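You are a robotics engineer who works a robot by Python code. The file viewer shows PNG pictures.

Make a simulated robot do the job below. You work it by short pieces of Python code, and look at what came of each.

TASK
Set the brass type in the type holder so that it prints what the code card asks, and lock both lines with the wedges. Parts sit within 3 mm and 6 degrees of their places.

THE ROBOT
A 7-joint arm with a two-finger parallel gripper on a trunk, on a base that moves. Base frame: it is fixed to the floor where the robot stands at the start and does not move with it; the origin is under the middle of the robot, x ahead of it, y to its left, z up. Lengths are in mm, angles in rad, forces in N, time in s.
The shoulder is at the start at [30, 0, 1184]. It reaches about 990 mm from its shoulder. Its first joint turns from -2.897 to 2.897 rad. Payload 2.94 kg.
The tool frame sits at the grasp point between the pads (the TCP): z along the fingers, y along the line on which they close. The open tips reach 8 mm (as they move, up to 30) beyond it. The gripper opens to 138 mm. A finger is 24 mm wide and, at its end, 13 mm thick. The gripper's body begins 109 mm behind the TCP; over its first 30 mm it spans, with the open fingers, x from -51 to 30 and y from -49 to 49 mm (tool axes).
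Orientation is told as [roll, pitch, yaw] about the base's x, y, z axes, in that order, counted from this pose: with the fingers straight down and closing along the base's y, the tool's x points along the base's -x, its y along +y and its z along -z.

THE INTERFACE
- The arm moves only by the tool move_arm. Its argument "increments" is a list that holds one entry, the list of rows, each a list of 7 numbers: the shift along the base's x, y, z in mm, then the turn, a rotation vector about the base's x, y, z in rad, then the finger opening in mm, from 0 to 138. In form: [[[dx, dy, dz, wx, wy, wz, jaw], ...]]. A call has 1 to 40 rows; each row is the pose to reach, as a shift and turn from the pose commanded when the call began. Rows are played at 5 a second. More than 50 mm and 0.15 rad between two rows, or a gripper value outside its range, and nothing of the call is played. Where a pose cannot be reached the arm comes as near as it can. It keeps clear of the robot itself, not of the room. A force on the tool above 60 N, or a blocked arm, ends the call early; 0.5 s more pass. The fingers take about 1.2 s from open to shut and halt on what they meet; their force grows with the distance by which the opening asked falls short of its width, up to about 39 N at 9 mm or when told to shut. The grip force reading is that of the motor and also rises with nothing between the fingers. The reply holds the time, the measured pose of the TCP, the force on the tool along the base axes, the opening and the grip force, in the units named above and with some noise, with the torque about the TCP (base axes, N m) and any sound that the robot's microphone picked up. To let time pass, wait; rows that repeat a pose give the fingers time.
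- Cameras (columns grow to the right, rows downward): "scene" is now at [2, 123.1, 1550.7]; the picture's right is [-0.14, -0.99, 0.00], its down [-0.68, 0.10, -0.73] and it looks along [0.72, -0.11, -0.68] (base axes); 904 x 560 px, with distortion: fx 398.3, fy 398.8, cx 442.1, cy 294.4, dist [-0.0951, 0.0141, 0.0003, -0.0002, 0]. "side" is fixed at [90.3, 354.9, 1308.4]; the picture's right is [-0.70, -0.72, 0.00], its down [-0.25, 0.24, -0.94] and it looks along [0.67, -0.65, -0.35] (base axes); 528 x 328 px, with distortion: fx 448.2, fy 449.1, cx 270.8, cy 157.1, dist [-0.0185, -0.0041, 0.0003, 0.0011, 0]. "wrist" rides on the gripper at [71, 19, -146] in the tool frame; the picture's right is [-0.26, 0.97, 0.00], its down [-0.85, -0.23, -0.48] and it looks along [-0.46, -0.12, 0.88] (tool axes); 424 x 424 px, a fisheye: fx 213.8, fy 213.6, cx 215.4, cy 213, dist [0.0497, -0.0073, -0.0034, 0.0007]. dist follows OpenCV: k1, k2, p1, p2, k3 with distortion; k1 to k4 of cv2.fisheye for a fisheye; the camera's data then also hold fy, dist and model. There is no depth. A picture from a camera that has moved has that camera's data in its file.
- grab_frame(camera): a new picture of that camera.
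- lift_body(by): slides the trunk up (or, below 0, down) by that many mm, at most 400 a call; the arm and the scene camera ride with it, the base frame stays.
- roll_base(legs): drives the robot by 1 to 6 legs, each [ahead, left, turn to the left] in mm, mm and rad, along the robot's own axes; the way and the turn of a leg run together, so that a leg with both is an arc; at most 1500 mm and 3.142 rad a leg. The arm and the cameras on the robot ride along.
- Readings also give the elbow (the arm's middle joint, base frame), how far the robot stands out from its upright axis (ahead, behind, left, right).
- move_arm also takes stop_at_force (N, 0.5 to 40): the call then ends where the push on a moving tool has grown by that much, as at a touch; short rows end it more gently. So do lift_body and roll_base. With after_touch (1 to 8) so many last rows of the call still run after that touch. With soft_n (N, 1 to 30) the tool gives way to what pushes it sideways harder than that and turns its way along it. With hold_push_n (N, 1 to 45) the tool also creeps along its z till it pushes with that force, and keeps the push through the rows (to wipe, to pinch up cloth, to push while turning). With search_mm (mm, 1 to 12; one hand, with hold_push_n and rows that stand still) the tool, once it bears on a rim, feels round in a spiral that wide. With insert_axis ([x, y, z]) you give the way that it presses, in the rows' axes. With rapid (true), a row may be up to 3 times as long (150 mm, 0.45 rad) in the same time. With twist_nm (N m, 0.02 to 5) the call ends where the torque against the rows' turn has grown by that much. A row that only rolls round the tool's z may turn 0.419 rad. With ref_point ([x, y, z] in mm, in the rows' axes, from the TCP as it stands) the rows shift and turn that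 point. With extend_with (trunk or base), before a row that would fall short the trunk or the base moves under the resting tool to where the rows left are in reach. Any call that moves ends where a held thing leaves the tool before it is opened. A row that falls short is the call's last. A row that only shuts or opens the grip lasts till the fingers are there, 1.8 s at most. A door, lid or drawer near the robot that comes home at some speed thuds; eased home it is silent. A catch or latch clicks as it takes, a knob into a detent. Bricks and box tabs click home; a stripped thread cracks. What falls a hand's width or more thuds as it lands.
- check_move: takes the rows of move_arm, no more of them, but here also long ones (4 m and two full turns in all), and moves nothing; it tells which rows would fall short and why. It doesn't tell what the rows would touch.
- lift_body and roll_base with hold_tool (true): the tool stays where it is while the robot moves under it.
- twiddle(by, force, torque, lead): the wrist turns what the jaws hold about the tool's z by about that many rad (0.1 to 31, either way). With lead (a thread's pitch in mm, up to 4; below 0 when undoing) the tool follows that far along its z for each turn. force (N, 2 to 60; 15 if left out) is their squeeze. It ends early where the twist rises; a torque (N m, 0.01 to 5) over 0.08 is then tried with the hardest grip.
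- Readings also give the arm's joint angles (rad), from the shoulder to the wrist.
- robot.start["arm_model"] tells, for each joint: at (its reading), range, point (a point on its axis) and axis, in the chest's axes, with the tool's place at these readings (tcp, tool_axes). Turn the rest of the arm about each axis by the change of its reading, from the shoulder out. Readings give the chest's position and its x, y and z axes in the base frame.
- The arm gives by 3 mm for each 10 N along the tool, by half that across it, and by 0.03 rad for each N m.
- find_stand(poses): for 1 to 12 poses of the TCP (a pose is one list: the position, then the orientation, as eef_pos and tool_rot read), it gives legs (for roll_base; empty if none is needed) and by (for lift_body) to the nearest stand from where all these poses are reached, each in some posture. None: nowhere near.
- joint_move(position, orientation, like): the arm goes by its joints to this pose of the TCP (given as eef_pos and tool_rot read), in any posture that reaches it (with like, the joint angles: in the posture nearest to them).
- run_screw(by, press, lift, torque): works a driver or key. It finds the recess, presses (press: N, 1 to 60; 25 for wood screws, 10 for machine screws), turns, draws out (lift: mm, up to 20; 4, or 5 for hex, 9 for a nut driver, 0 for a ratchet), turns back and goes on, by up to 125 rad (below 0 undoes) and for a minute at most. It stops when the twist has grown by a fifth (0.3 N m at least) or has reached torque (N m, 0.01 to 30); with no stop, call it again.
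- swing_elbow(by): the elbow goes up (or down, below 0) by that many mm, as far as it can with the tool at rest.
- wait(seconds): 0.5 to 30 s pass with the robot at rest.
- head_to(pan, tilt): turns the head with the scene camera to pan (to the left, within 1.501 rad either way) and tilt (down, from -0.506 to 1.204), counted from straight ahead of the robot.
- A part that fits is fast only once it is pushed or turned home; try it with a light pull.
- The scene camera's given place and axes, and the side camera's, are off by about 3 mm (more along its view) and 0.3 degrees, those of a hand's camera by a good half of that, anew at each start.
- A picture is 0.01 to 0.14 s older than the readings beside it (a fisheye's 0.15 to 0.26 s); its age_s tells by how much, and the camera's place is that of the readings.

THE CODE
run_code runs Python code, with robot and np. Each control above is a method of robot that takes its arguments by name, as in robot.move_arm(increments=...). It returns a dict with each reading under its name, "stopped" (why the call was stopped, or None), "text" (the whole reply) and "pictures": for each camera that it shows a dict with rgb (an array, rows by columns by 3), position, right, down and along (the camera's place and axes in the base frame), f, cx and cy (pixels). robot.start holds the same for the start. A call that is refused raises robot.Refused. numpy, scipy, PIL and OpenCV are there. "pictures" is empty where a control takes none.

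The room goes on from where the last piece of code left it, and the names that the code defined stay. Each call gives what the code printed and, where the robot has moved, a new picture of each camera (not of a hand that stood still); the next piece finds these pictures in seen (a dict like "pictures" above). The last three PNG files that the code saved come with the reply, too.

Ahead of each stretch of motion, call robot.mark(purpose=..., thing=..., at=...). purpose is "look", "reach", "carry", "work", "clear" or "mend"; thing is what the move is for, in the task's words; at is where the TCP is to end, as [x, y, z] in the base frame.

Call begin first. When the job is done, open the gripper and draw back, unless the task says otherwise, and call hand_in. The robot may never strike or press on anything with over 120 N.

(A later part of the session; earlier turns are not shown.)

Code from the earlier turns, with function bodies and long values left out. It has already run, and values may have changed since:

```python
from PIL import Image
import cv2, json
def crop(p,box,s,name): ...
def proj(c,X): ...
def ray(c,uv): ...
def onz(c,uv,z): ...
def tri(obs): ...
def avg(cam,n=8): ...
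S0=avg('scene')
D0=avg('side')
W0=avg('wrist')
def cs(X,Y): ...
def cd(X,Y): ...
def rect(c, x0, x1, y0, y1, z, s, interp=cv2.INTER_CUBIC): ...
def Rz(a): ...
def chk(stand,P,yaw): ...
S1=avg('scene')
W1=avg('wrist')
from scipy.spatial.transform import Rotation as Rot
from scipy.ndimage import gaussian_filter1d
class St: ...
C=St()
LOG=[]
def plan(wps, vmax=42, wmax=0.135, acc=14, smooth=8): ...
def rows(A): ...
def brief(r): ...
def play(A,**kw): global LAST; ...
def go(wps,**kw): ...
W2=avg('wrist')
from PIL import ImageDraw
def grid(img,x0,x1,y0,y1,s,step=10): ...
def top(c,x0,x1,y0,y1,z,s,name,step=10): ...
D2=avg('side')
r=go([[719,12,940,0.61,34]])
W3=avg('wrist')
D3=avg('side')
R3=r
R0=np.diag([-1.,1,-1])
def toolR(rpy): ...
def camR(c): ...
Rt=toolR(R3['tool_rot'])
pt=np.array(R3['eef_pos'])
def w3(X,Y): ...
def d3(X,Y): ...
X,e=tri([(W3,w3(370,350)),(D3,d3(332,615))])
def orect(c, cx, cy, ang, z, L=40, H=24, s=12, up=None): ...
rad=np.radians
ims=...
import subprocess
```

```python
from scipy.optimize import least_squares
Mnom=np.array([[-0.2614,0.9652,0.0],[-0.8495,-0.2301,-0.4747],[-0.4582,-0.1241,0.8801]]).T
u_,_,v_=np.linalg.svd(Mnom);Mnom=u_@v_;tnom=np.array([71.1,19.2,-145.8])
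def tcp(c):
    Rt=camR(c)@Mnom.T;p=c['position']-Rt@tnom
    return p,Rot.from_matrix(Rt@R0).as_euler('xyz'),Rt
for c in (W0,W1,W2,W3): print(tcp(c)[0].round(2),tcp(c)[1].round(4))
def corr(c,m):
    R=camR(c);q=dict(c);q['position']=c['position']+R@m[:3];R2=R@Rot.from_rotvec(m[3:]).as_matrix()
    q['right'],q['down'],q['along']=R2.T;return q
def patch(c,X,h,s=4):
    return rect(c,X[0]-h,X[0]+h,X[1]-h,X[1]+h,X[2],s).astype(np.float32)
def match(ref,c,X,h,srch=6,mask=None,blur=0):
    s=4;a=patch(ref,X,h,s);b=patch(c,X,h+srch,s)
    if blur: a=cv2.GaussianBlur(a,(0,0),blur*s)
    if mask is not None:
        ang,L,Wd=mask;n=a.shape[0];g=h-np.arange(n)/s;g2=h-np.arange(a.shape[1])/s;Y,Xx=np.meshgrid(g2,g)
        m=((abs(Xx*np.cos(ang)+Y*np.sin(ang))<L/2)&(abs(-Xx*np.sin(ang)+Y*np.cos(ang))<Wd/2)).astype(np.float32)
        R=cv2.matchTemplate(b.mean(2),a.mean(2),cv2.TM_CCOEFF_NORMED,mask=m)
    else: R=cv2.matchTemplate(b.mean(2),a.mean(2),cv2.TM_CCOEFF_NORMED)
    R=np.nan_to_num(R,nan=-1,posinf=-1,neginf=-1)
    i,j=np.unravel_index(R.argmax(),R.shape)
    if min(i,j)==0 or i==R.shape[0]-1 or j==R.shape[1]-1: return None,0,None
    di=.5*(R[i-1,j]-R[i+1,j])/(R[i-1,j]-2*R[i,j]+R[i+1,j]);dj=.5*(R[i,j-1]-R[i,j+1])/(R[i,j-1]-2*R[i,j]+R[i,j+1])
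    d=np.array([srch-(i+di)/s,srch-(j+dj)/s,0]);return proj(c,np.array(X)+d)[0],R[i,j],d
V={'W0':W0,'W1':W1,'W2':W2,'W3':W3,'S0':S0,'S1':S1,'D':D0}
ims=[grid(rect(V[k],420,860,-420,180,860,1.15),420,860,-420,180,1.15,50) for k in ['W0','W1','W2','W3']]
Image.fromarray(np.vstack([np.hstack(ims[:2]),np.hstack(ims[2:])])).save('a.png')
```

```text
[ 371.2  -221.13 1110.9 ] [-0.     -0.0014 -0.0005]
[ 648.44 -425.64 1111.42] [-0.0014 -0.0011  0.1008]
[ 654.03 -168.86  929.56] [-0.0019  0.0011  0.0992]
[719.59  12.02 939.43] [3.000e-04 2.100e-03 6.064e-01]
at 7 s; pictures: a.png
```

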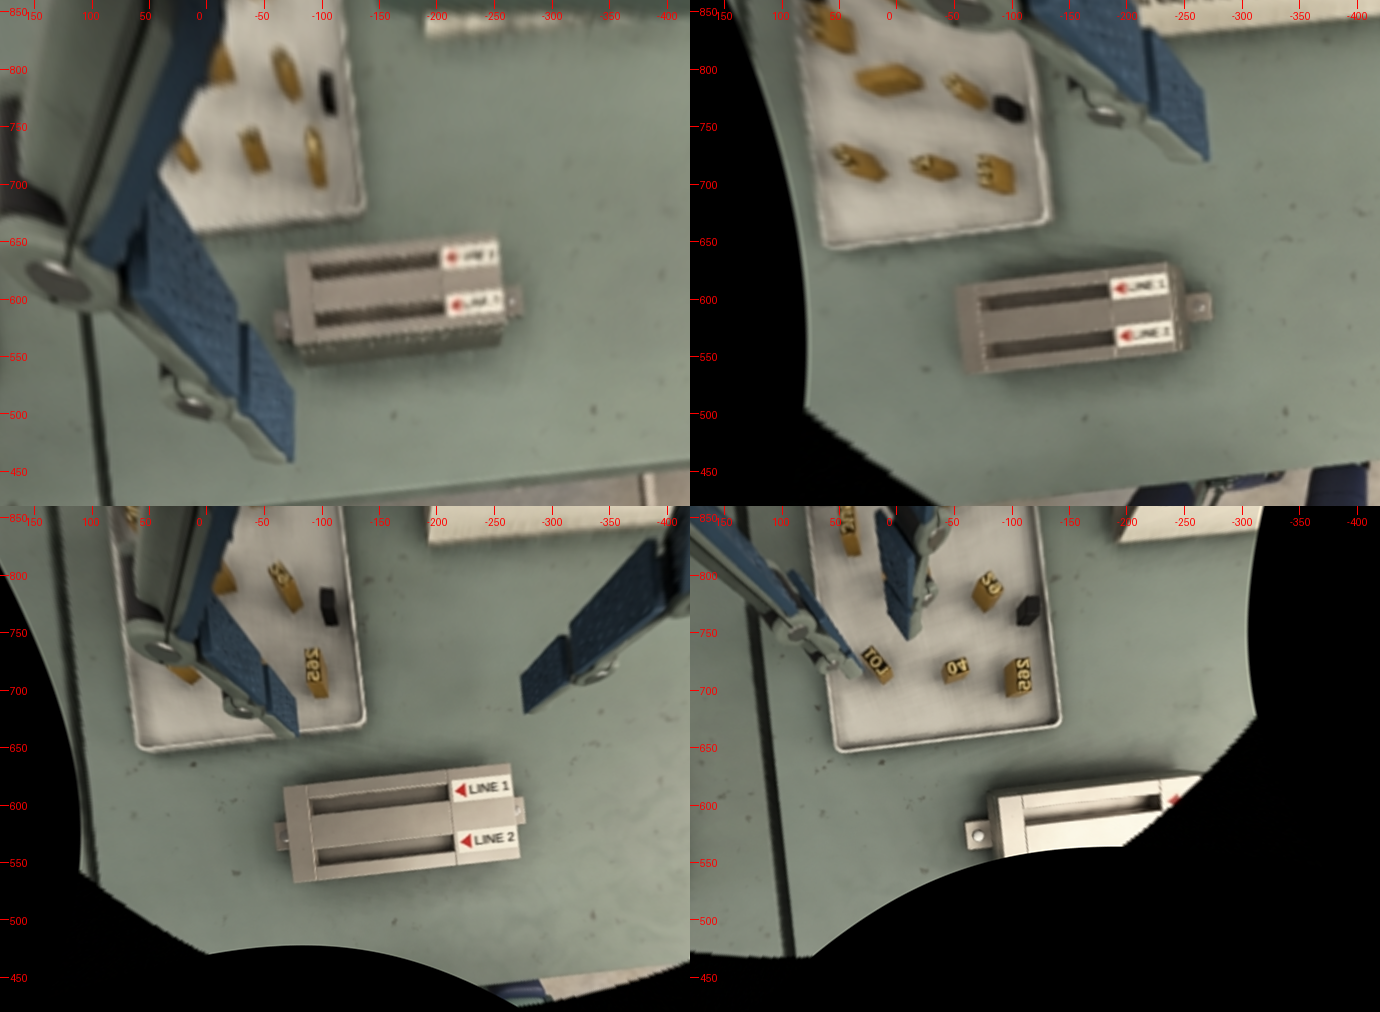

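```python
from scipy.ndimage import maximum_filter
import time
def specks(c,thr=2.2):
    im=c['rgb'].astype(np.float32);g=im.mean(2)
    sm=cv2.GaussianBlur(im,(0,0),1.5)
    tab=((sm[...,1]-sm[...,0])>2)&((sm[...,1]-sm[...,2])>6)&(sm[...,1]>70)&((sm[...,1]-sm[...,0])<22)
    tab=cv2.erode(tab.astype(np.uint8),np.ones((13,13),np.uint8))>0
    d=cv2.GaussianBlur(g,(0,0),3.5)-cv2.GaussianBlur(g,(0,0),1.2)
    b=cv2.GaussianBlur(g,(0,0),3);gr=np.hypot(*np.gradient(b));ok=maximum_filter(gr,9)<1.6
    I,J=np.where((d==maximum_filter(d,7))&(d>thr)&tab&ok);out=[]
    for i,j in zip(I,J):
        if min(i,j)<3 or i>g.shape[0]-4 or j>g.shape[1]-4: continue
        if c['model']=='fisheye' and i>290: continue
        di=.5*(d[i-1,j]-d[i+1,j])/(d[i-1,j]-2*d[i,j]+d[i+1,j]);dj=.5*(d[i,j-1]-d[i,j+1])/(d[i,j-1]-2*d[i,j]+d[i,j+1])
        out.append([j+dj,i+di])
    return np.array(out).reshape(-1,2)
MM={'W':np.zeros(6),'S':np.zeros(6),'D':np.zeros(6)};ZT=860.
SP={}
def ties(tol=6):
    cl=[]
    for k in sorted(V,key=lambda k:V[k]['position'][2]):
        if k not in SP: SP[k]=specks(V[k])
        if not len(SP[k]): continue
        X=onz(corr(V[k],MM[k[0]]),SP[k],ZT)
        for x,uv in zip(X,SP[k]):
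            if not(440<x[0]<1000 and -650<x[1]<400): continue
            ds=[np.linalg.norm(q['X']-x) for q in cl]
            if ds and min(ds)<tol:
                q=cl[int(np.argmin(ds))]
                if k not in q['o']: q['o'][k]=uv
            else: cl.append({'X':x,'o':{k:uv},'pl':0})
    return [q for q in cl if len(q['o'])>1]
def feat(ref,X,h,views,pl,mask=None,thr=.8):
    X=np.array(X,float);cr=corr(V[ref],MM['W']);o={ref:proj(cr,X)[0]}
    for k in views:
        c=corr(V[k],MM[k[0]]);res=np.linalg.norm(c['position']-X)/c['f']
        uv,sc,d=match(cr,c,X,h,mask=mask,blur=np.sqrt(max(res**2-1,0.01))*.8)
        if sc>thr:o[k]=uv
    return {'X':X,'o':o,'pl':pl}
def BA(cl,pn=(0.25,0.0005),show=True):
    ks=list(V);nv=len(ks);N=len(cl)
    ob={k:([i for i,q in enumerate(cl) if k in q['o']],np.array([q['o'][k] for q in cl if k in q['o']])) for k in ks}
    pl=np.array([q['pl'] for q in cl])
    sc={'W':np.array([1.5,1.5,2.5,.003,.003,.003]),'S':np.array([3,3,5,.005,.005,.005]),'D':np.array([3,3,5,.005,.005,.005])}
    sv=np.array([pn[0]]*3+[pn[1]]*3)
    def un(x): return {a:x[6*i:6*i+6]*sc[a] for i,a in enumerate('WSD')},x[18:21],x[21:21+6*nv].reshape(nv,6)*sv,x[21+6*nv:].reshape(N,2)
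    def f(x,raw=False):
        m,z,dv,XY=un(x);Xs=np.c_[XY,z[pl]];R=[]
        for n,k in enumerate(ks):
            if not ob[k][0]: R.append(np.zeros(0));continue
            R.append((proj(corr(V[k],m[k[0]]+dv[n]),Xs[ob[k][0]])-ob[k][1]).ravel())
        if raw: return R
        e=np.concatenate(R)/.25;e=np.sign(e)*np.sqrt(4*np.log1p(e*e/4))
        return np.r_[e,x[:18],x[21:21+6*nv],(z-[860,890,885])/20]
    x0=np.r_[np.concatenate([MM[a]/sc[a] for a in 'WSD']),ZT,890,885,np.zeros(6*nv),np.array([q['X'][:2] for q in cl]).ravel()]
    s=least_squares(f,x0,max_nfev=25);m,z,dv,XY=un(s.x)
    sd=np.sqrt(np.diag(np.linalg.pinv(s.jac.T@s.jac)))
    if show:
        for i,a in enumerate('WSD'): print(a,m[a].round(4),(sd[6*i:6*i+6]*sc[a]).round(4))
        print('z',z.round(2),sd[18:21].round(2))
        for k,e,d in zip(ks,f(s.x,True),dv): print(k,len(e)//2,np.median(abs(e)).round(2) if len(e) else None,d[:3].round(2))
    return m,z,dict(zip(ks,dv)),XY
np.set_printoptions(suppress=True,linewidth=170)
FT=[feat('W2',[608.5,-213,890],9,['W0','W1','S0','S1','D'],1),feat('W2',[570.5,-217,890],9,['W0','W1','S0','S1','D'],1),feat('W2',[612,-238,890],9,['W1','S1'],1),feat('W2',[573,-242,890],9,['W1','S1'],1),
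 feat('W3',[707,-99,885],15,['W2','W1','S1'],2,mask=(rad(4),25,11),thr=.7),feat('W3',[777,-73.7,885],12,['W2','S1'],2,mask=(rad(38),16,11),thr=.7),feat('W3',[717,14.5,885],14,['S1'],2,mask=(rad(38),22,11),thr=.7),feat('W3',[713,-48,885],12,['S1'],2,mask=(rad(-72),16,11),thr=.7)]
print([list(q['o']) for q in FT])
t0=time.time();cl=ties(7);print(len(cl));MM,Z,DV,XY=BA(cl+FT);ZT=Z[0]
cl=ties(3);print(len(cl));MM,Z,DV,XY=BA(cl+FT);ZT=Z[0];print(time.time()-t0)
```

```text
[['W2', 'W0', 'W1', 'S0', 'S1', 'D'], ['W2', 'W0', 'W1', 'S0', 'S1'], ['W2', 'W1', 'S1'], ['W2', 'W1', 'S1'], ['W3', 'W2'], ['W3', 'W2', 'S1'], ['W3', 'S1'], ['W3']]
81
W [ 2.2412 -2.6418 -2.6727  0.0002 -0.0054  0.0021] [0.7553 0.9219 1.5581 0.0008 0.0007 0.0009]
S [-3.6174  0.6465 -2.7324  0.0007 -0.002  -0.0008] [1.0497 1.4742 1.3749 0.0013 0.0011 0.0009]
D [-1.3418 -0.3899 -6.3588 -0.0028  0.0025 -0.0006] [1.1213 1.6691 1.1049 0.0012 0.0013 0.0011]
z [860.38 892.91 888.02] [1.69 1.69 1.74]
W0 21 0.13 [ 0.07 -0.31 -0.18]
W1 48 0.07 [0.39 0.25 0.28]
W2 42 0.08 [-0.33  0.37 -0.17]
W3 21 0.06 [-0.06 -0.38  0.04]
S0 30 0.05 [-0.15  0.04 -0.08]
S1 65 0.06 [ 0.13 -0.04  0.07]
D 27 0.09 [-0.01 -0.   -0.02]
83
W [ 2.4406 -2.5716 -2.8657  0.0009 -0.0061  0.0021] [0.7499 0.918  1.5503 0.0007 0.0007 0.0009]
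S [-3.2621  0.6774 -3.1397  0.0008 -0.0024 -0.0006] [0.962  1.4281 1.3382 0.0012 0.001  0.0008]
D [-1.7426  0.0575 -5.73   -0.0023  0.0033 -0.0003] [1.0877 1.6493 1.0597 0.0011 0.0013 0.0011]
z [860.61 893.02 888.27] [1.68 1.68 1.73]
W0 21 0.12 [ 0.1  -0.25 -0.2 ]
W1 46 0.07 [0.4  0.28 0.25]
W2 39 0.07 [-0.38  0.31 -0.16]
W3 29 0.05 [-0.06 -0.41  0.09]
S0 34 0.06 [-0.14  0.03 -0.1 ]
S1 73 0.06 [ 0.12 -0.03  0.09]
D 28 0.07 [-0.01  0.   -0.01]
2.6418581008911133
at 7 s; pictures: none, as the robot has not moved
```

```python
def toolcam(c,m=None):
    q=dict(c);q['position']=tnom.copy();q['right'],q['down'],q['along']=Mnom.T
    return q if m is None else corr(q,m)
def overlay(c,lines,box,s,name=None,cols=None):
    im=Image.fromarray(c['rgb']).crop(box);im=im.resize((im.width*s,im.height*s),Image.BICUBIC);d=ImageDraw.Draw(im)
    for n,L in enumerate(lines):
        L=np.array(L,float);Pn=np.concatenate([np.linspace(L[i],L[i+1],8) for i in range(len(L)-1)])
        uv=(proj(c,Pn)+.5-box[:2])*s;d.line([tuple(p) for p in uv],fill=(255,0,0) if cols is None else cols[n])
    if name: im.save(name)
    return im
def fl(w,z): return [[[12,sg*w/2,z-20],[12,sg*w/2,z],[-12,sg*w/2,z],[-12,sg*w/2,z-20]] for sg in (1,-1)]
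a=overlay(toolcam(W2),fl(138,8),(100,205,150,265),10);b=overlay(toolcam(W1),fl(138,8),(290,162,340,222),10)
Image.fromarray(np.hstack([a,b])).save('a.png')
overlay(toolcam(W3),fl(33.6,25),(168,165,260,235),12,'b.png')
a=overlay(corr(D2,MM['D']),[np.array(L)@toolR([0,0,.099]).T+[654.6,-168.5,929.6] for L in fl(138,8)],(215,165,305,230),8)
b=overlay(corr(D3,MM['D']),[np.array(L)@toolR([0,0,.606]).T+[719.2,12.3,939.6] for L in fl(33.6,25)],(115,200,205,265),8)
Image.fromarray(np.hstack([a,b])).save('c.png')
```

```text
at 7 s; pictures: a.png, b.png, c.png
```

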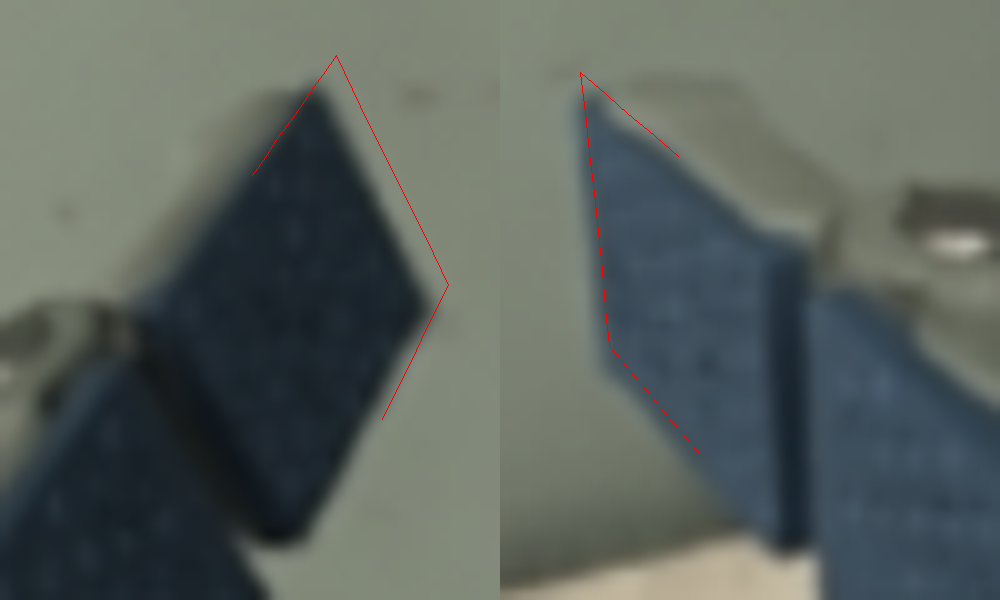

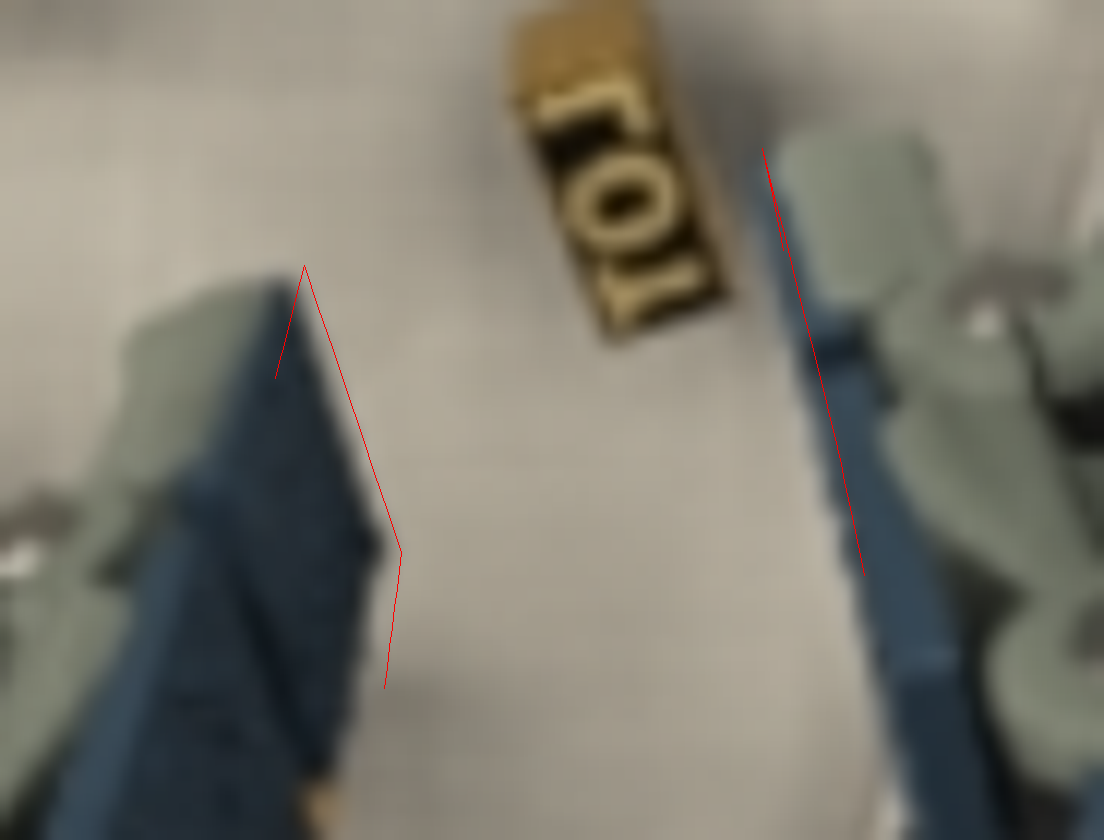

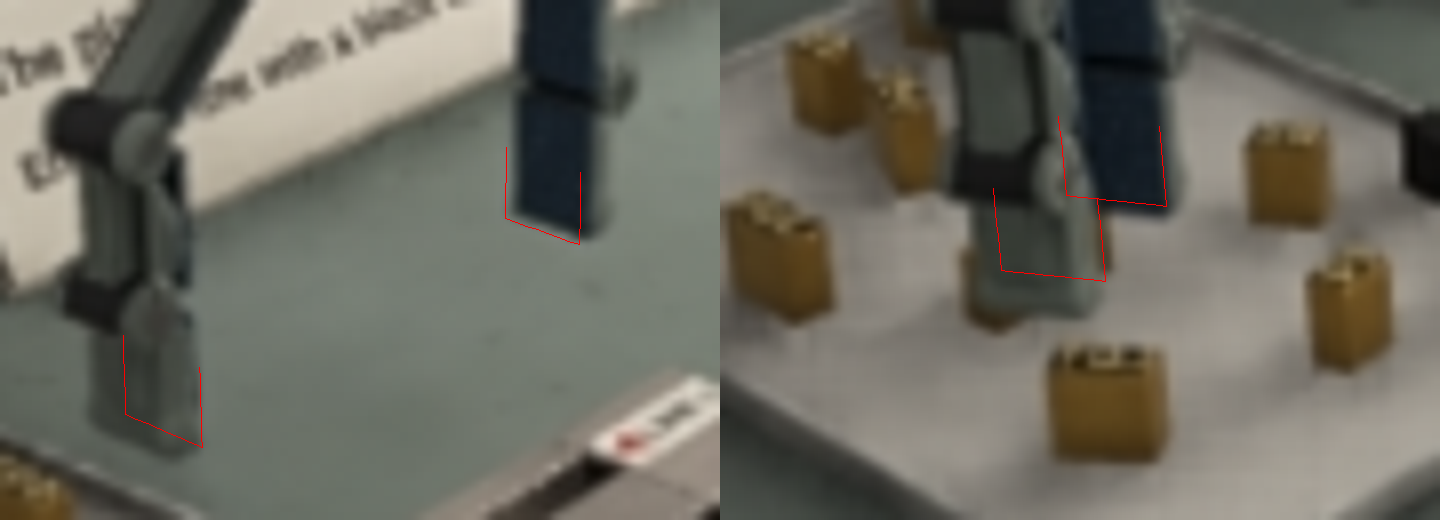

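```python
FO=[('w',0,1,-1,[131.2,212.5]),('w',0,-1,-1,[142.5,235.5]),('w',0,1,1,[297.3,170.5]),('w',0,-1,1,[299.5,197.5]),
 ('w',1,1,-1,[168+290/12-.5,165+272/12-.5]),('w',1,-1,-1,[168+386/12-.5,165+548/12-.5]),('w',1,1,1,[168+748/12-.5,165+160/12-.5]),
 ('W2',0,1,-1,[215+586/8-.5,165+241/8-.5]),('W2',0,-1,-1,[215+516/8-.5,165+213/8-.5]),('W3',1,1,-1,[115+446/8-.5,200+216/8-.5])]
def BA(cl,pn=(0.5,0.001),show=True):
    ks=list(V);nv=len(ks);N=len(cl)
    ob={k:([i for i,q in enumerate(cl) if k in q['o']],np.array([q['o'][k] for q in cl if k in q['o']])) for k in ks}
    pl=np.array([q['pl'] for q in cl])
    sc={'W':np.array([1.3,1.3,2.3,.003,.003,.003]),'S':np.array([2.5,2.5,4,.005,.005,.005]),'D':np.array([2.5,2.5,4,.005,.005,.005])}
    sv=np.array([pn[0]]*3+[pn[1]]*3)
    def un(x): return {a:x[6*i:6*i+6]*sc[a] for i,a in enumerate('WSD')},x[18:21],x[21:21+6*nv].reshape(nv,6)*sv,x[21+6*nv:-5].reshape(N,2),x[-5:]
    g0=np.array([7,27,138,33.6,11.5]);gs=np.array([2,3,1,.7,.5])
    def f(x,raw=False):
        m,z,dv,XY,g=un(x);Xs=np.c_[XY,z[pl]];R=[]
        for n,k in enumerate(ks):
            if not ob[k][0]: R.append(np.zeros(0));continue
            R.append((proj(corr(V[k],m[k[0]]+dv[n]),Xs[ob[k][0]])-ob[k][1]).ravel())
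        ef=[];tc=toolcam(W2,m['W'])
        for k,i,sx,sy,uv in FO:
            Pt=np.array([sx*g[4],sy*g[2+i]/2,g[i]])
            if k=='w': ef.append(proj(tc,Pt)[0]-uv)
            else:
                cc=corr(V[k],dv[ks.index(k)]);Rt=camR(cc)@Mnom.T;p=cc['position']-Rt@tnom
                ef.append(proj(corr(V['D'],m['D']+dv[ks.index('D')]),p+Rt@Pt)[0]-uv)
        if raw: return R,np.array(ef)
        e=np.concatenate(R)/.2;e=np.sign(e)*np.sqrt(4*np.log1p(e*e/4))
        return np.r_[e,x[:18],x[21:21+6*nv],(z-[860,890,885])/20,np.ravel(ef)/.5,(g-g0)/gs]
    x0=np.r_[np.concatenate([MM[a]/sc[a] for a in 'WSD']),ZT,890,885,np.zeros(6*nv),np.array([q['X'][:2] for q in cl]).ravel(),g0]
    s=least_squares(f,x0,max_nfev=25);m,z,dv,XY,g=un(s.x)
    sd=np.sqrt(np.diag(np.linalg.pinv(s.jac.T@s.jac)))
    if show:
        for i,a in enumerate('WSD'): print(a,m[a].round(4),(sd[6*i:6*i+6]*sc[a]).round(4))
        print('z',z.round(2),sd[18:21].round(2),'fingers',g.round(2),sd[-5:].round(2))
        R,ef=f(s.x,True)
        print([(k,len(e)//2,float(np.median(abs(e)).round(2)) if len(e) else None,d[:3].round(1).tolist()) for k,e,d in zip(ks,R,dv)]);print(ef.round(1).tolist())
    return m,z,dict(zip(ks,dv)),XY
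cl=ties(3);MM,Z,DV,XY=BA(cl+FT);ZT=Z[0];print(XY[-len(FT):].round(1))
def cam(k): return corr(V[k],MM[k[0]]+DV.get(k,0))
def tcpv(k): return tcp(corr(V[k],DV[k]))
print(tcpv('W2')[:2],tcpv('W3')[:2])
def ov(c,cx,cy,ang,z,Lp,Wp=11,L=40,H=24,s=12):
    im=Image.fromarray(orect(c,cx,cy,ang,z,L,H,s));d=ImageDraw.Draw(im)
    d.rectangle([(L-Lp)/2*s,(H-Wp)/2*s,(L+Lp)/2*s,(H+Wp)/2*s],outline=(255,0,0));return np.array(im)
Image.fromarray(ov(cam('W3'),715.8,14.5,rad(37),Z[2],23,s=24)).save('a.png')
```

```text
W [ 2.1146 -1.0135 -1.1862  0.0008 -0.0053  0.0005] [0.2231 0.5459 1.0401 0.0008 0.0008 0.001 ]
S [-2.6047 -0.4016 -0.5022  0.0003 -0.003  -0.002 ] [0.901  1.1295 1.2058 0.0012 0.0012 0.0011]
D [-1.7456  0.4134 -2.8008 -0.002   0.0019 -0.0008] [1.1002 1.2827 1.2117 0.0013 0.0015 0.0013]
z [859.98 892.35 887.61] [1.19 1.19 1.23] fingers [  6.73  27.56 139.23  33.9   11.74] [1.13 1.22 0.65 0.44 0.17]
[('W0', 21, 0.1, [0.2, -0.3, -0.6]), ('W1', 47, 0.06, [0.6, 0.5, 0.6]), ('W2', 39, 0.07, [-0.2, 0.3, -0.1]), ('W3', 29, 0.05, [-0.5, -0.9, -0.1]), ('S0', 34, 0.05, [-0.2, 0.1, -0.1]), ('S1', 73, 0.06, [0.1, -0.1, 0.1]), ('D', 29, 0.08, [-0.1, 0.0, -0.0])]
[[0.3, 0.1], [0.2, -0.7], [-0.3, 0.4], [0.4, 0.2], [0.3, 0.3], [0.2, 0.2], [-0.2, -0.1], [0.3, -0.5], [-0.0, -0.1], [1.2, 0.1]]
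[[ 607.  -211.5]
 [ 569.2 -215.6]
 [ 610.4 -236.3]
 [ 571.7 -240.2]
 [ 703.5  -98.8]
 [ 772.8  -73.9]
 [ 713.5   13.4]
 [ 709.5  -48.3]]
(array([ 654.23992979, -169.15947244,  929.85747625]), array([-0.00293949,  0.00086379,  0.09961494])) (array([718.90042112,  10.98583964, 938.98001743]), array([-0.00053724,  0.00355262,  0.60618327]))
at 7 s; pictures: a.png
```

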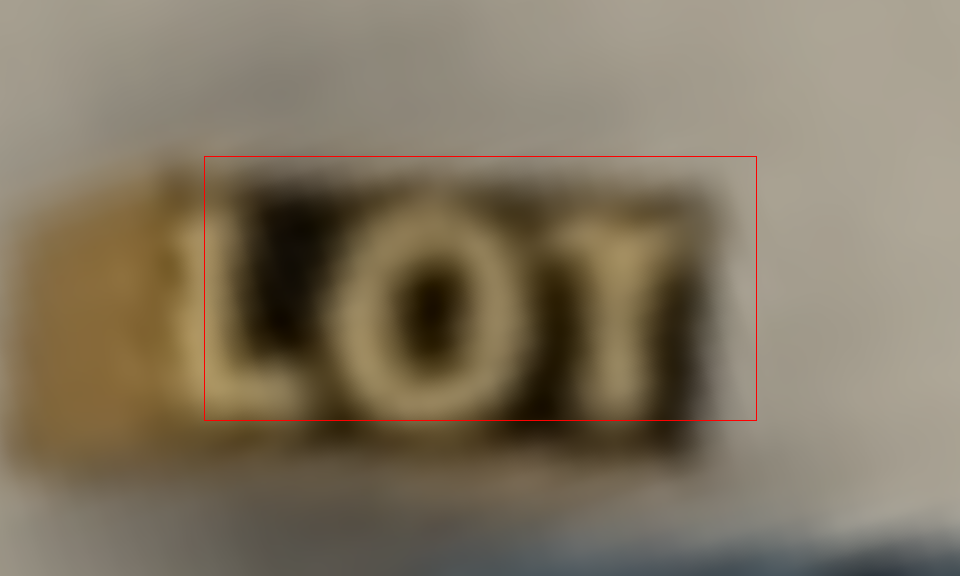

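```python
robot.mark(purpose='reach',thing='brass type LOT',at=[713.8,14.1,906.5])
A=plan([[714,14.1,925,rad(39.3),26],[713.8,14.1,906.5,rad(39.3),24]],acc=6,smooth=4)
A=np.vstack([A,[*A[-1,:4],4],[*A[-1,:4],4]])
r=play(A)
def snap(k,n=4):
    V[k]=avg('wrist',n);print(k,tcp(V[k])[0].round(1),tcp(V[k])[1].round(4));return V[k]
snap('W4');D4=avg('side',3)
crop(V['W4'],(170,150,270,250),9,'a.png');crop(D4,(130,200,200,270),12,'b.png')
```

```text
t 10.0 pos [714.1, 15.0, 906.5] rot [0.001, 0.004, 0.682] F [0.2, 0.1, 0.3] Tq [-0.01, 0.0, 0.02] w 11.8 g 24.7 stop None {'mean force': [-0.25, 0.08, 0.27], "joints allow a turn about the tool's z of": [4.014, -3.665]}
W4 [713.6  13.5 907. ] [0.0008 0.0008 0.6825]
at 10 s; pictures: scene, wrist, side, a.png, b.png
```

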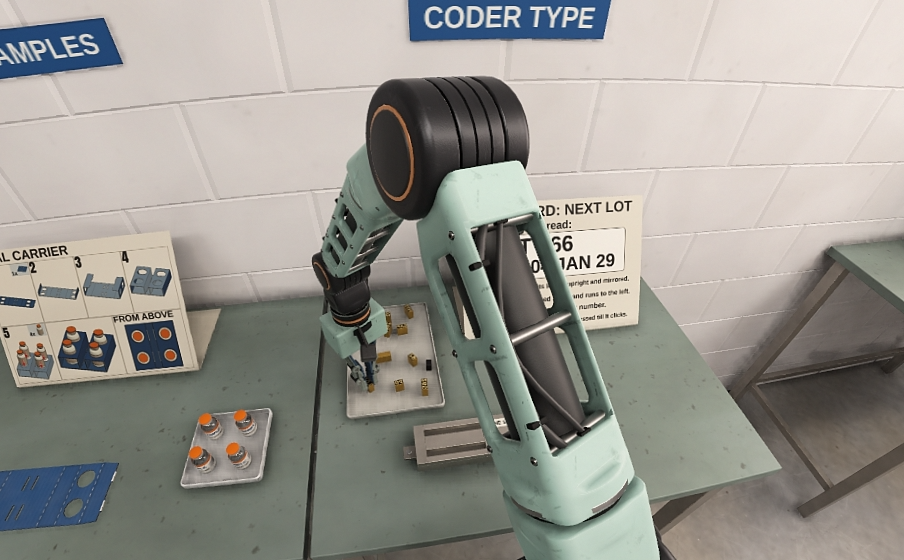

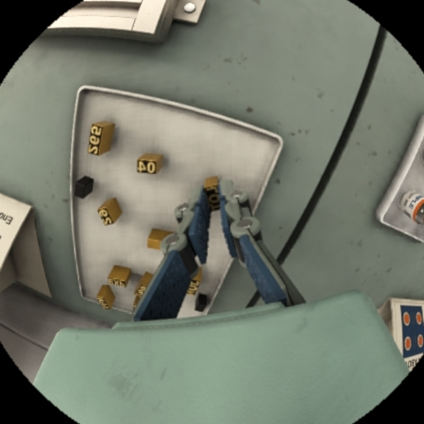

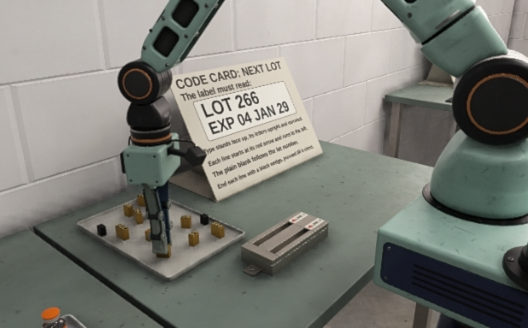

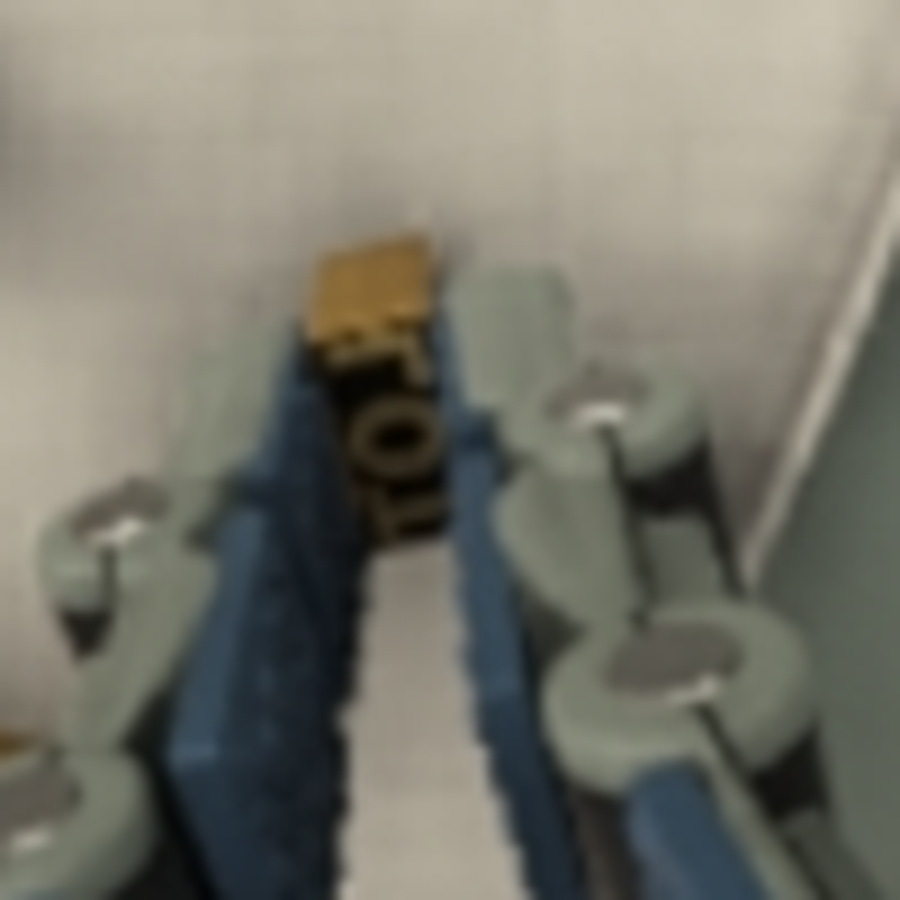

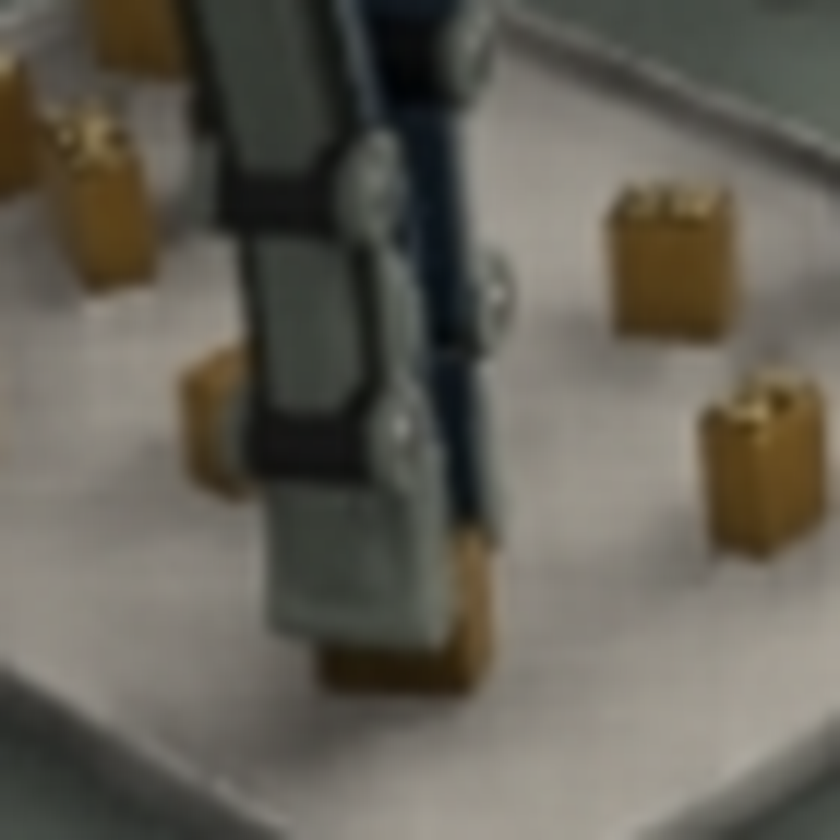

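```python
def addfeat(k,thr=.75):
    for q,(ref,h,mask) in zip(FT,FTinfo):
        X=np.array([*q['X'][:2],Z[q['pl']]]);cr=cam(ref);X=onz(cr,q['o'][ref],X[2])[0]
        uv,sc,d=match(cr,cam(k),X,h,mask=mask,srch=4)
        if sc>thr:q['o'][k]=uv
FTinfo=[('W2',9,None)]*4+[('W3',15,(rad(4),25,11)),('W3',12,(rad(38),16,11)),('W3',14,(rad(38),22,11)),('W3',12,(rad(-72),16,11))]
addfeat('W4');FT[6]['o'].pop('W4',None)
cl=ties(3);MM,Z,DV,XY=BA(cl+FT);ZT=Z[0]
# holder frame
from scipy.ndimage import map_coordinates
def samp(c,Pn):
    uv=proj(c,Pn);return map_coordinates(c['rgb'].astype(float).mean(2),[uv[:,1],uv[:,0]],order=3)
HA=rad(96.1);HO=np.array([587.,-203.])
def H2W(a,b,z=0):
    d=np.array([np.cos(HA),np.sin(HA)]);u=np.array([d[1],-d[0]]);a,b=np.broadcast_arrays(np.array(a,float),np.array(b,float))
    return np.stack([HO[0]+a*d[0]+b*u[0],HO[1]+a*d[1]+b*u[1],np.full(a.shape,z)],-1)
def W2H(p):
    d=np.array([np.cos(HA),np.sin(HA)]);u=np.array([d[1],-d[0]]);q=np.array(p)[:2]-HO;return np.array([q@d,q@u,p[2]])
def edges(c,ax,lo,hi,o0,o1,z,thr=6):
    t=np.arange(lo,hi,.1);o=np.arange(o0,o1,.5);Tt,O=np.meshgrid(t,o)
    Pn=H2W(Tt,O,z) if ax=='a' else H2W(O,Tt,z)
    pr=samp(c,Pn.reshape(-1,3)).reshape(Tt.shape).mean(0);g=np.gradient(gaussian_filter1d(pr,2),.1)
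    I=np.where((abs(g)==maximum_filter(abs(g),15))&(abs(g)>thr))[0]
    return [(round(float(t[i]),2),int(g[i])) for i in I]
c=cam('W2')
for a in (5,25,45,65,85): print(a,edges(c,'b',-40,40,a,a+15,Z[1]))
for b in (-33,-23,-8,15,27): print(b,edges(c,'a',-10,130,b,b+7,Z[1]))
tc=toolcam(V['W4'],MM['W'])
def box(x0,x1,hw,z0,z1,y=0): return [[[x0,y-hw,z0],[x1,y-hw,z0],[x1,y+hw,z0],[x0,y+hw,z0],[x0,y-hw,z0]],[[x1,y-hw,z0],[x1,y-hw,z1],[x1,y+hw,z1],[x1,y+hw,z0]]]
overlay(tc,box(-11.5,11.5,5.6,19,43),(190,168,235,218),20,'a.png')
top(cam('W4'),770,950,-110,30,Z[2],6,'b.png')
```

```text
W [ 2.1338 -0.9454 -0.9892  0.0009 -0.0054  0.0007] [0.2141 0.5427 1.0355 0.0008 0.0008 0.001 ]
S [-2.5257 -0.414   0.2685  0.0004 -0.0027 -0.0019] [0.8868 1.1235 1.1622 0.0012 0.0012 0.0011]
D [-1.7611  0.2912 -1.7801 -0.002   0.002  -0.0009] [1.0684 1.275  1.1371 0.0013 0.0015 0.0013]
z [860.21 892.56 887.96] [1.18 1.18 1.2 ] fingers [  6.62  27.43 139.03  33.86  11.71] [1.13 1.22 0.64 0.44 0.17]
[('W0', 21, 0.1, [0.2, -0.1, -0.6]), ('W1', 47, 0.05, [0.5, 0.5, 0.5]), ('W2', 39, 0.07, [-0.3, 0.3, -0.2]), ('W3', 33, 0.05, [-1.1, -1.0, -0.3]), ('S0', 35, 0.06, [-0.2, 0.1, 0.0]), ('S1', 73, 0.06, [0.1, -0.1, -0.0]), ('D', 28, 0.07, [-0.1, 0.0, -0.0]), ('W4', 28, 0.05, [0.8, 0.1, 0.5])]
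[[0.3, 0.1], [0.2, -0.7], [-0.3, 0.4], [0.4, 0.2], [0.3, 0.3], [0.2, 0.2], [-0.2, -0.1], [0.3, -0.5], [-0.0, -0.1], [1.2, 0.1]]
5 [(-35.5, 67), (-25.3, -79), (-22.3, 12), (-19.5, 14), (-12.3, 39), (12.8, -56), (14.9, 8), (17.9, 6), (25.2, 37), (27.0, -20), (36.1, -41)]
25 [(-35.5, 72), (-25.3, -67), (-22.7, 15), (-19.5, 15), (-12.2, 31), (-10.9, -9), (12.7, -51), (14.7, 8), (17.7, 7), (25.3, 35), (27.0, -17), (36.1, -45)]
45 [(-35.5, 56), (-25.2, -61), (-22.6, 13), (-19.4, 13), (-12.2, 31), (-10.9, -11), (12.7, -48), (14.7, 8), (17.9, 7), (25.3, 30), (27.0, -18), (36.2, -46)]
65 [(-35.5, 52), (-25.2, -50), (-22.1, 9), (-19.3, 11), (-12.3, 32), (-10.8, -8), (12.9, -45), (14.9, 8), (17.9, 8), (25.3, 30), (27.1, -15), (36.2, -43)]
85 [(-35.5, 45), (-25.2, -48), (-20.0, 9), (-12.4, 40), (-10.8, -9), (13.0, -44), (15.0, 6), (24.5, 30), (26.9, -12), (36.1, -39)]
-33 [(-1.0, -36), (0.4, 37), (103.9, 27), (105.2, -25), (121.4, -20)]
-23 [(-7.5, 22), (-5.8, 22), (-3.0, -22), (-0.3, -80), (3.6, 8), (101.3, 35), (103.7, 43), (105.1, -30), (121.6, -30)]
-8 [(-1.3, -24), (0.4, 19), (103.8, 23), (105.2, -21), (121.4, -15), (124.2, -8)]
15 [(-8.0, 23), (-5.9, 24), (-3.0, -44), (-0.3, -57), (2.3, 11), (101.3, 20), (103.5, 40), (105.1, -16), (121.7, -29)]
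27 [(-3.5, -6), (-1.4, -11), (0.3, 14), (103.9, 13), (105.3, -10), (121.5, -21)]
at 10 s; pictures: a.png, b.png
```

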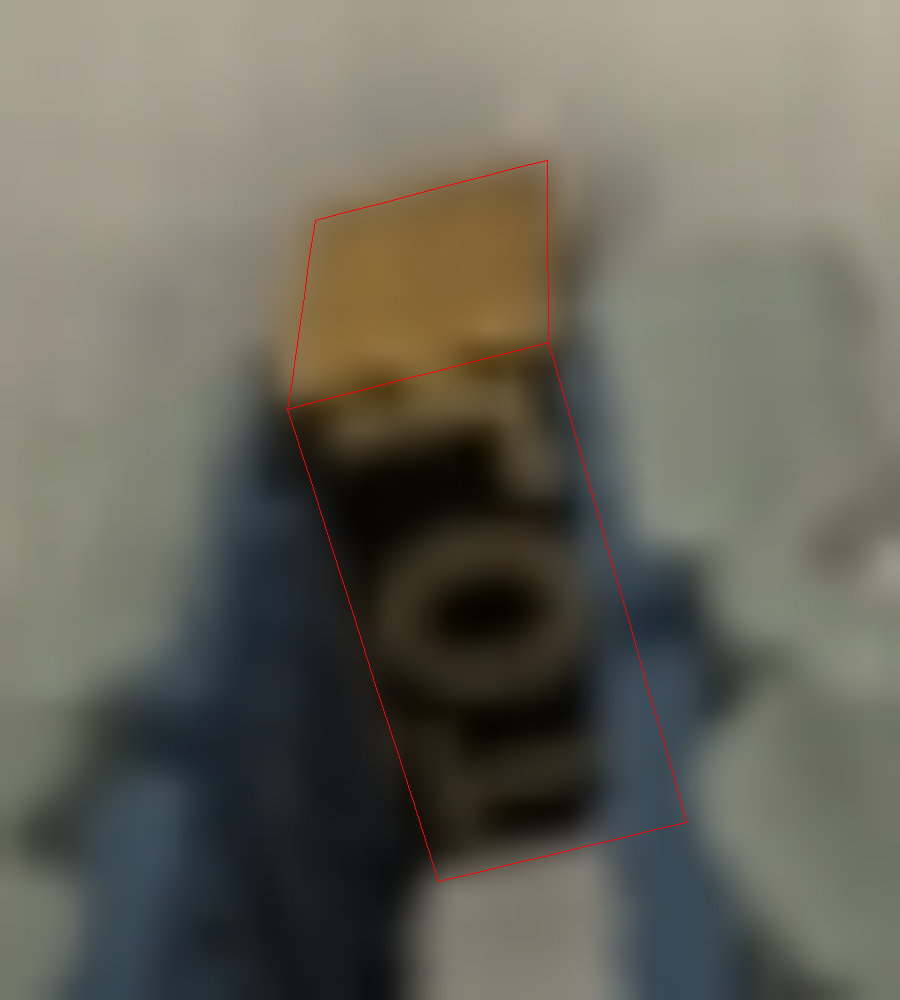

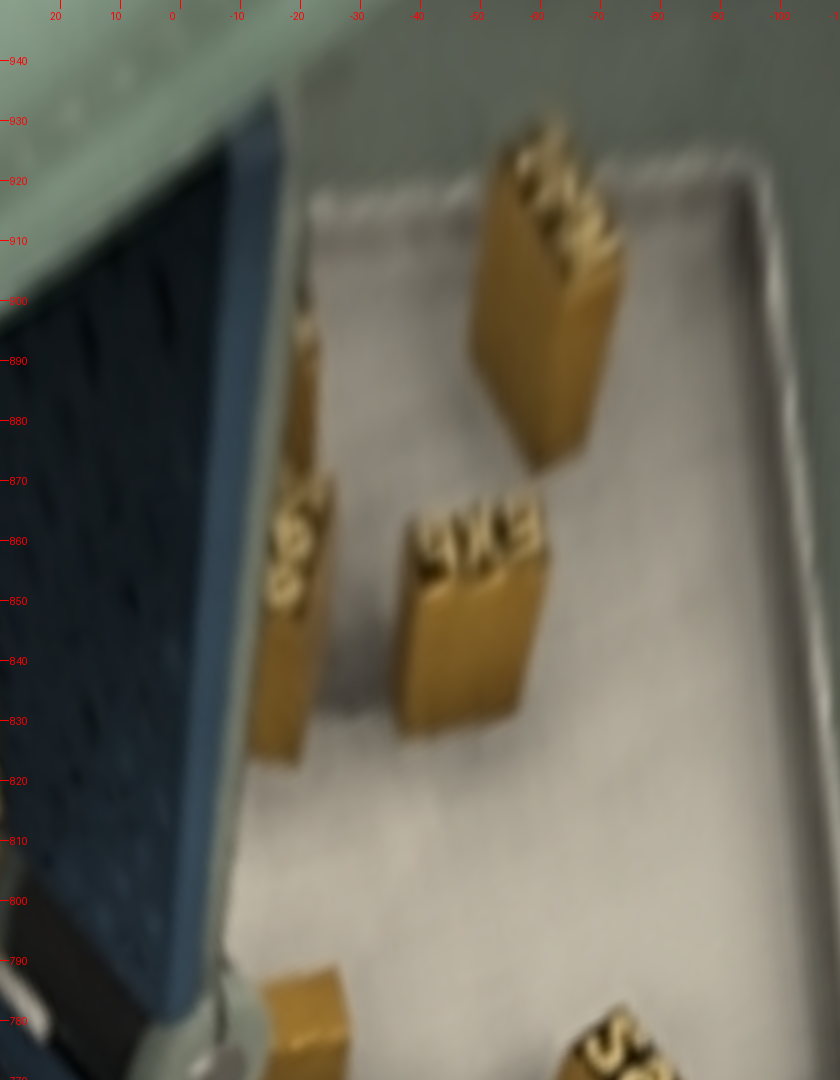

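```python
B1,B2=19.2,-18.8
tg=H2W(14,B1,941)
robot.mark(purpose='carry',thing='brass type LOT to the start of line 1',at=H2W(11.6,B1,925).round(1).tolist())
r=go([[*C.p[:2],956,C.yaw,4],[*tg[:2],958,HA,4],[*tg,HA,4]],acc=10)
print(r['joint angles'],W2H(r['eef_pos']))
snap('W5');addfeat('W5');FT[6]['o'].pop('W5',None)
cl=ties(3);MM,Z,DV,XY=BA(cl+FT);ZT=Z[0]
print(W2H(tcpv('W5')[0]),tcpv('W5')[1])
for k in ('W2','W5'):
    c=cam(k)
    for a in (5,45,85): print(k,a,edges(c,'b',-40,40,a,a+15,Z[1],15))
    for b in (-23,-8,15): print(k,b,edges(c,'a',-10,130,b,b+7,Z[1],12))
def slots(z): return [H2W([-.4,104.3,104.3,-.4,-.4],np.array([-6.4,-6.4,6.4,6.4,-6.4])+b,z) for b in (B1,B2)]
p,_,Rt=tcpv('W5')
overlay(cam('W5'),slots(Z[1])+[np.array(L)@Rt.T+p for L in box(-11.2,11.8,6,19,43.5)],(185,150,275,240),11,'a.png')
```

```text
t 13.0 pos [606.0, -186.7, 940.8] rot [0.0, 0.001, 1.676] F [-0.4, -0.1, -0.8] Tq [0.02, -0.01, -0.01] w 11.8 g 24.4 stop None {"joints allow a turn about the tool's z of": [5.585, -2.618]}
[0.302, 0.337, 0.398, 2.396, -0.3, 0.452, -1.229] [ 14.18869113  20.6245253  940.8       ]
W5 [ 605.5 -186.9  940.7] [-0.0008  0.0005  1.6728]
W [ 2.026  -0.962  -0.8808  0.0007 -0.0048  0.0006] [0.2008 0.5342 1.0061 0.0007 0.0007 0.001 ]
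S [-2.1321 -0.2251  0.2138  0.0007 -0.003  -0.0016] [0.8609 1.1132 1.147  0.0012 0.0012 0.001 ]
D [-1.7984  0.1155 -1.9993 -0.0022  0.002  -0.0008] [1.0584 1.2624 1.1249 0.0013 0.0014 0.0013]
z [860.02 892.39 887.73] [1.15 1.15 1.18] fingers [  6.59  27.36 138.92  33.82  11.7 ] [1.12 1.21 0.59 0.43 0.17]
[('W0', 21, 0.1, [0.1, -0.2, -0.5]), ('W1', 46, 0.08, [0.6, 0.4, 0.7]), ('W2', 40, 0.08, [-0.3, 0.3, -0.2]), ('W3', 31, 0.05, [-1.1, -1.0, -0.2]), ('S0', 35, 0.06, [-0.1, 0.0, -0.1]), ('S1', 72, 0.06, [0.1, -0.0, 0.1]), ('D', 28, 0.07, [-0.1, 0.0, -0.0]), ('W4', 28, 0.05, [0.8, 0.3, 0.6]), ('W5', 32, 0.07, [0.2, 0.1, -0.4])]
[[0.3, 0.1], [0.1, -0.7], [-0.3, 0.4], [0.4, 0.2], [0.2, 0.2], [0.1, 0.2], [-0.2, -0.1], [0.3, -0.5], [0.0, -0.1], [1.2, 0.0]]
[ 14.115244    19.51126042 941.07650228] [0.00046709 0.0003003  1.67494578]
W2 5 [(-35.3, 68), (-25.2, -79), (-12.2, 39), (12.9, -56), (25.3, 37), (27.1, -20), (36.2, -41)]
W2 45 [(-35.3, 56), (-25.1, -61), (-12.1, 31), (12.8, -48), (25.4, 30), (27.2, -18), (36.3, -46)]
W2 85 [(-35.4, 45), (-25.1, -48), (-12.2, 40), (13.1, -44), (24.6, 30), (36.3, -39)]
W2 -23 [(-7.5, 21), (-5.8, 22), (-3.0, -22), (-0.3, -79), (101.3, 35), (103.7, 43), (105.1, -30), (121.6, -30)]
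W2 -8 [(-1.3, -24), (0.3, 19), (103.8, 23), (105.2, -21), (121.4, -15)]
W2 15 [(-8.1, 22), (-5.9, 24), (-3.1, -44), (-0.3, -58), (101.2, 20), (103.5, 40), (105.0, -16), (121.6, -29)]
W5 5 [(-35.6, 29), (-25.2, -41), (-12.4, 25)]
W5 45 [(-35.7, 24), (-25.0, -34), (-12.4, 18), (-10.0, -28), (-7.7, 31), (12.4, -16), (16.6, 16), (24.5, 23)]
W5 85 [(-35.4, 16), (-25.2, -26), (-7.3, 15), (25.2, 33), (36.2, -18)]
W5 -23 [(-6.7, 23), (-3.0, -50), (-0.6, -33), (102.2, 16)]
W5 -8 [(-0.5, 15), (1.0, -17), (29.2, 14), (37.6, -31), (44.6, 22), (58.8, -15), (66.9, 16)]
W5 15 [(-6.6, 22), (-2.8, -43), (-0.6, -33), (3.9, 26), (12.8, -26), (106.1, 13)]
at 13 s; pictures: scene, wrist, side, a.png
```

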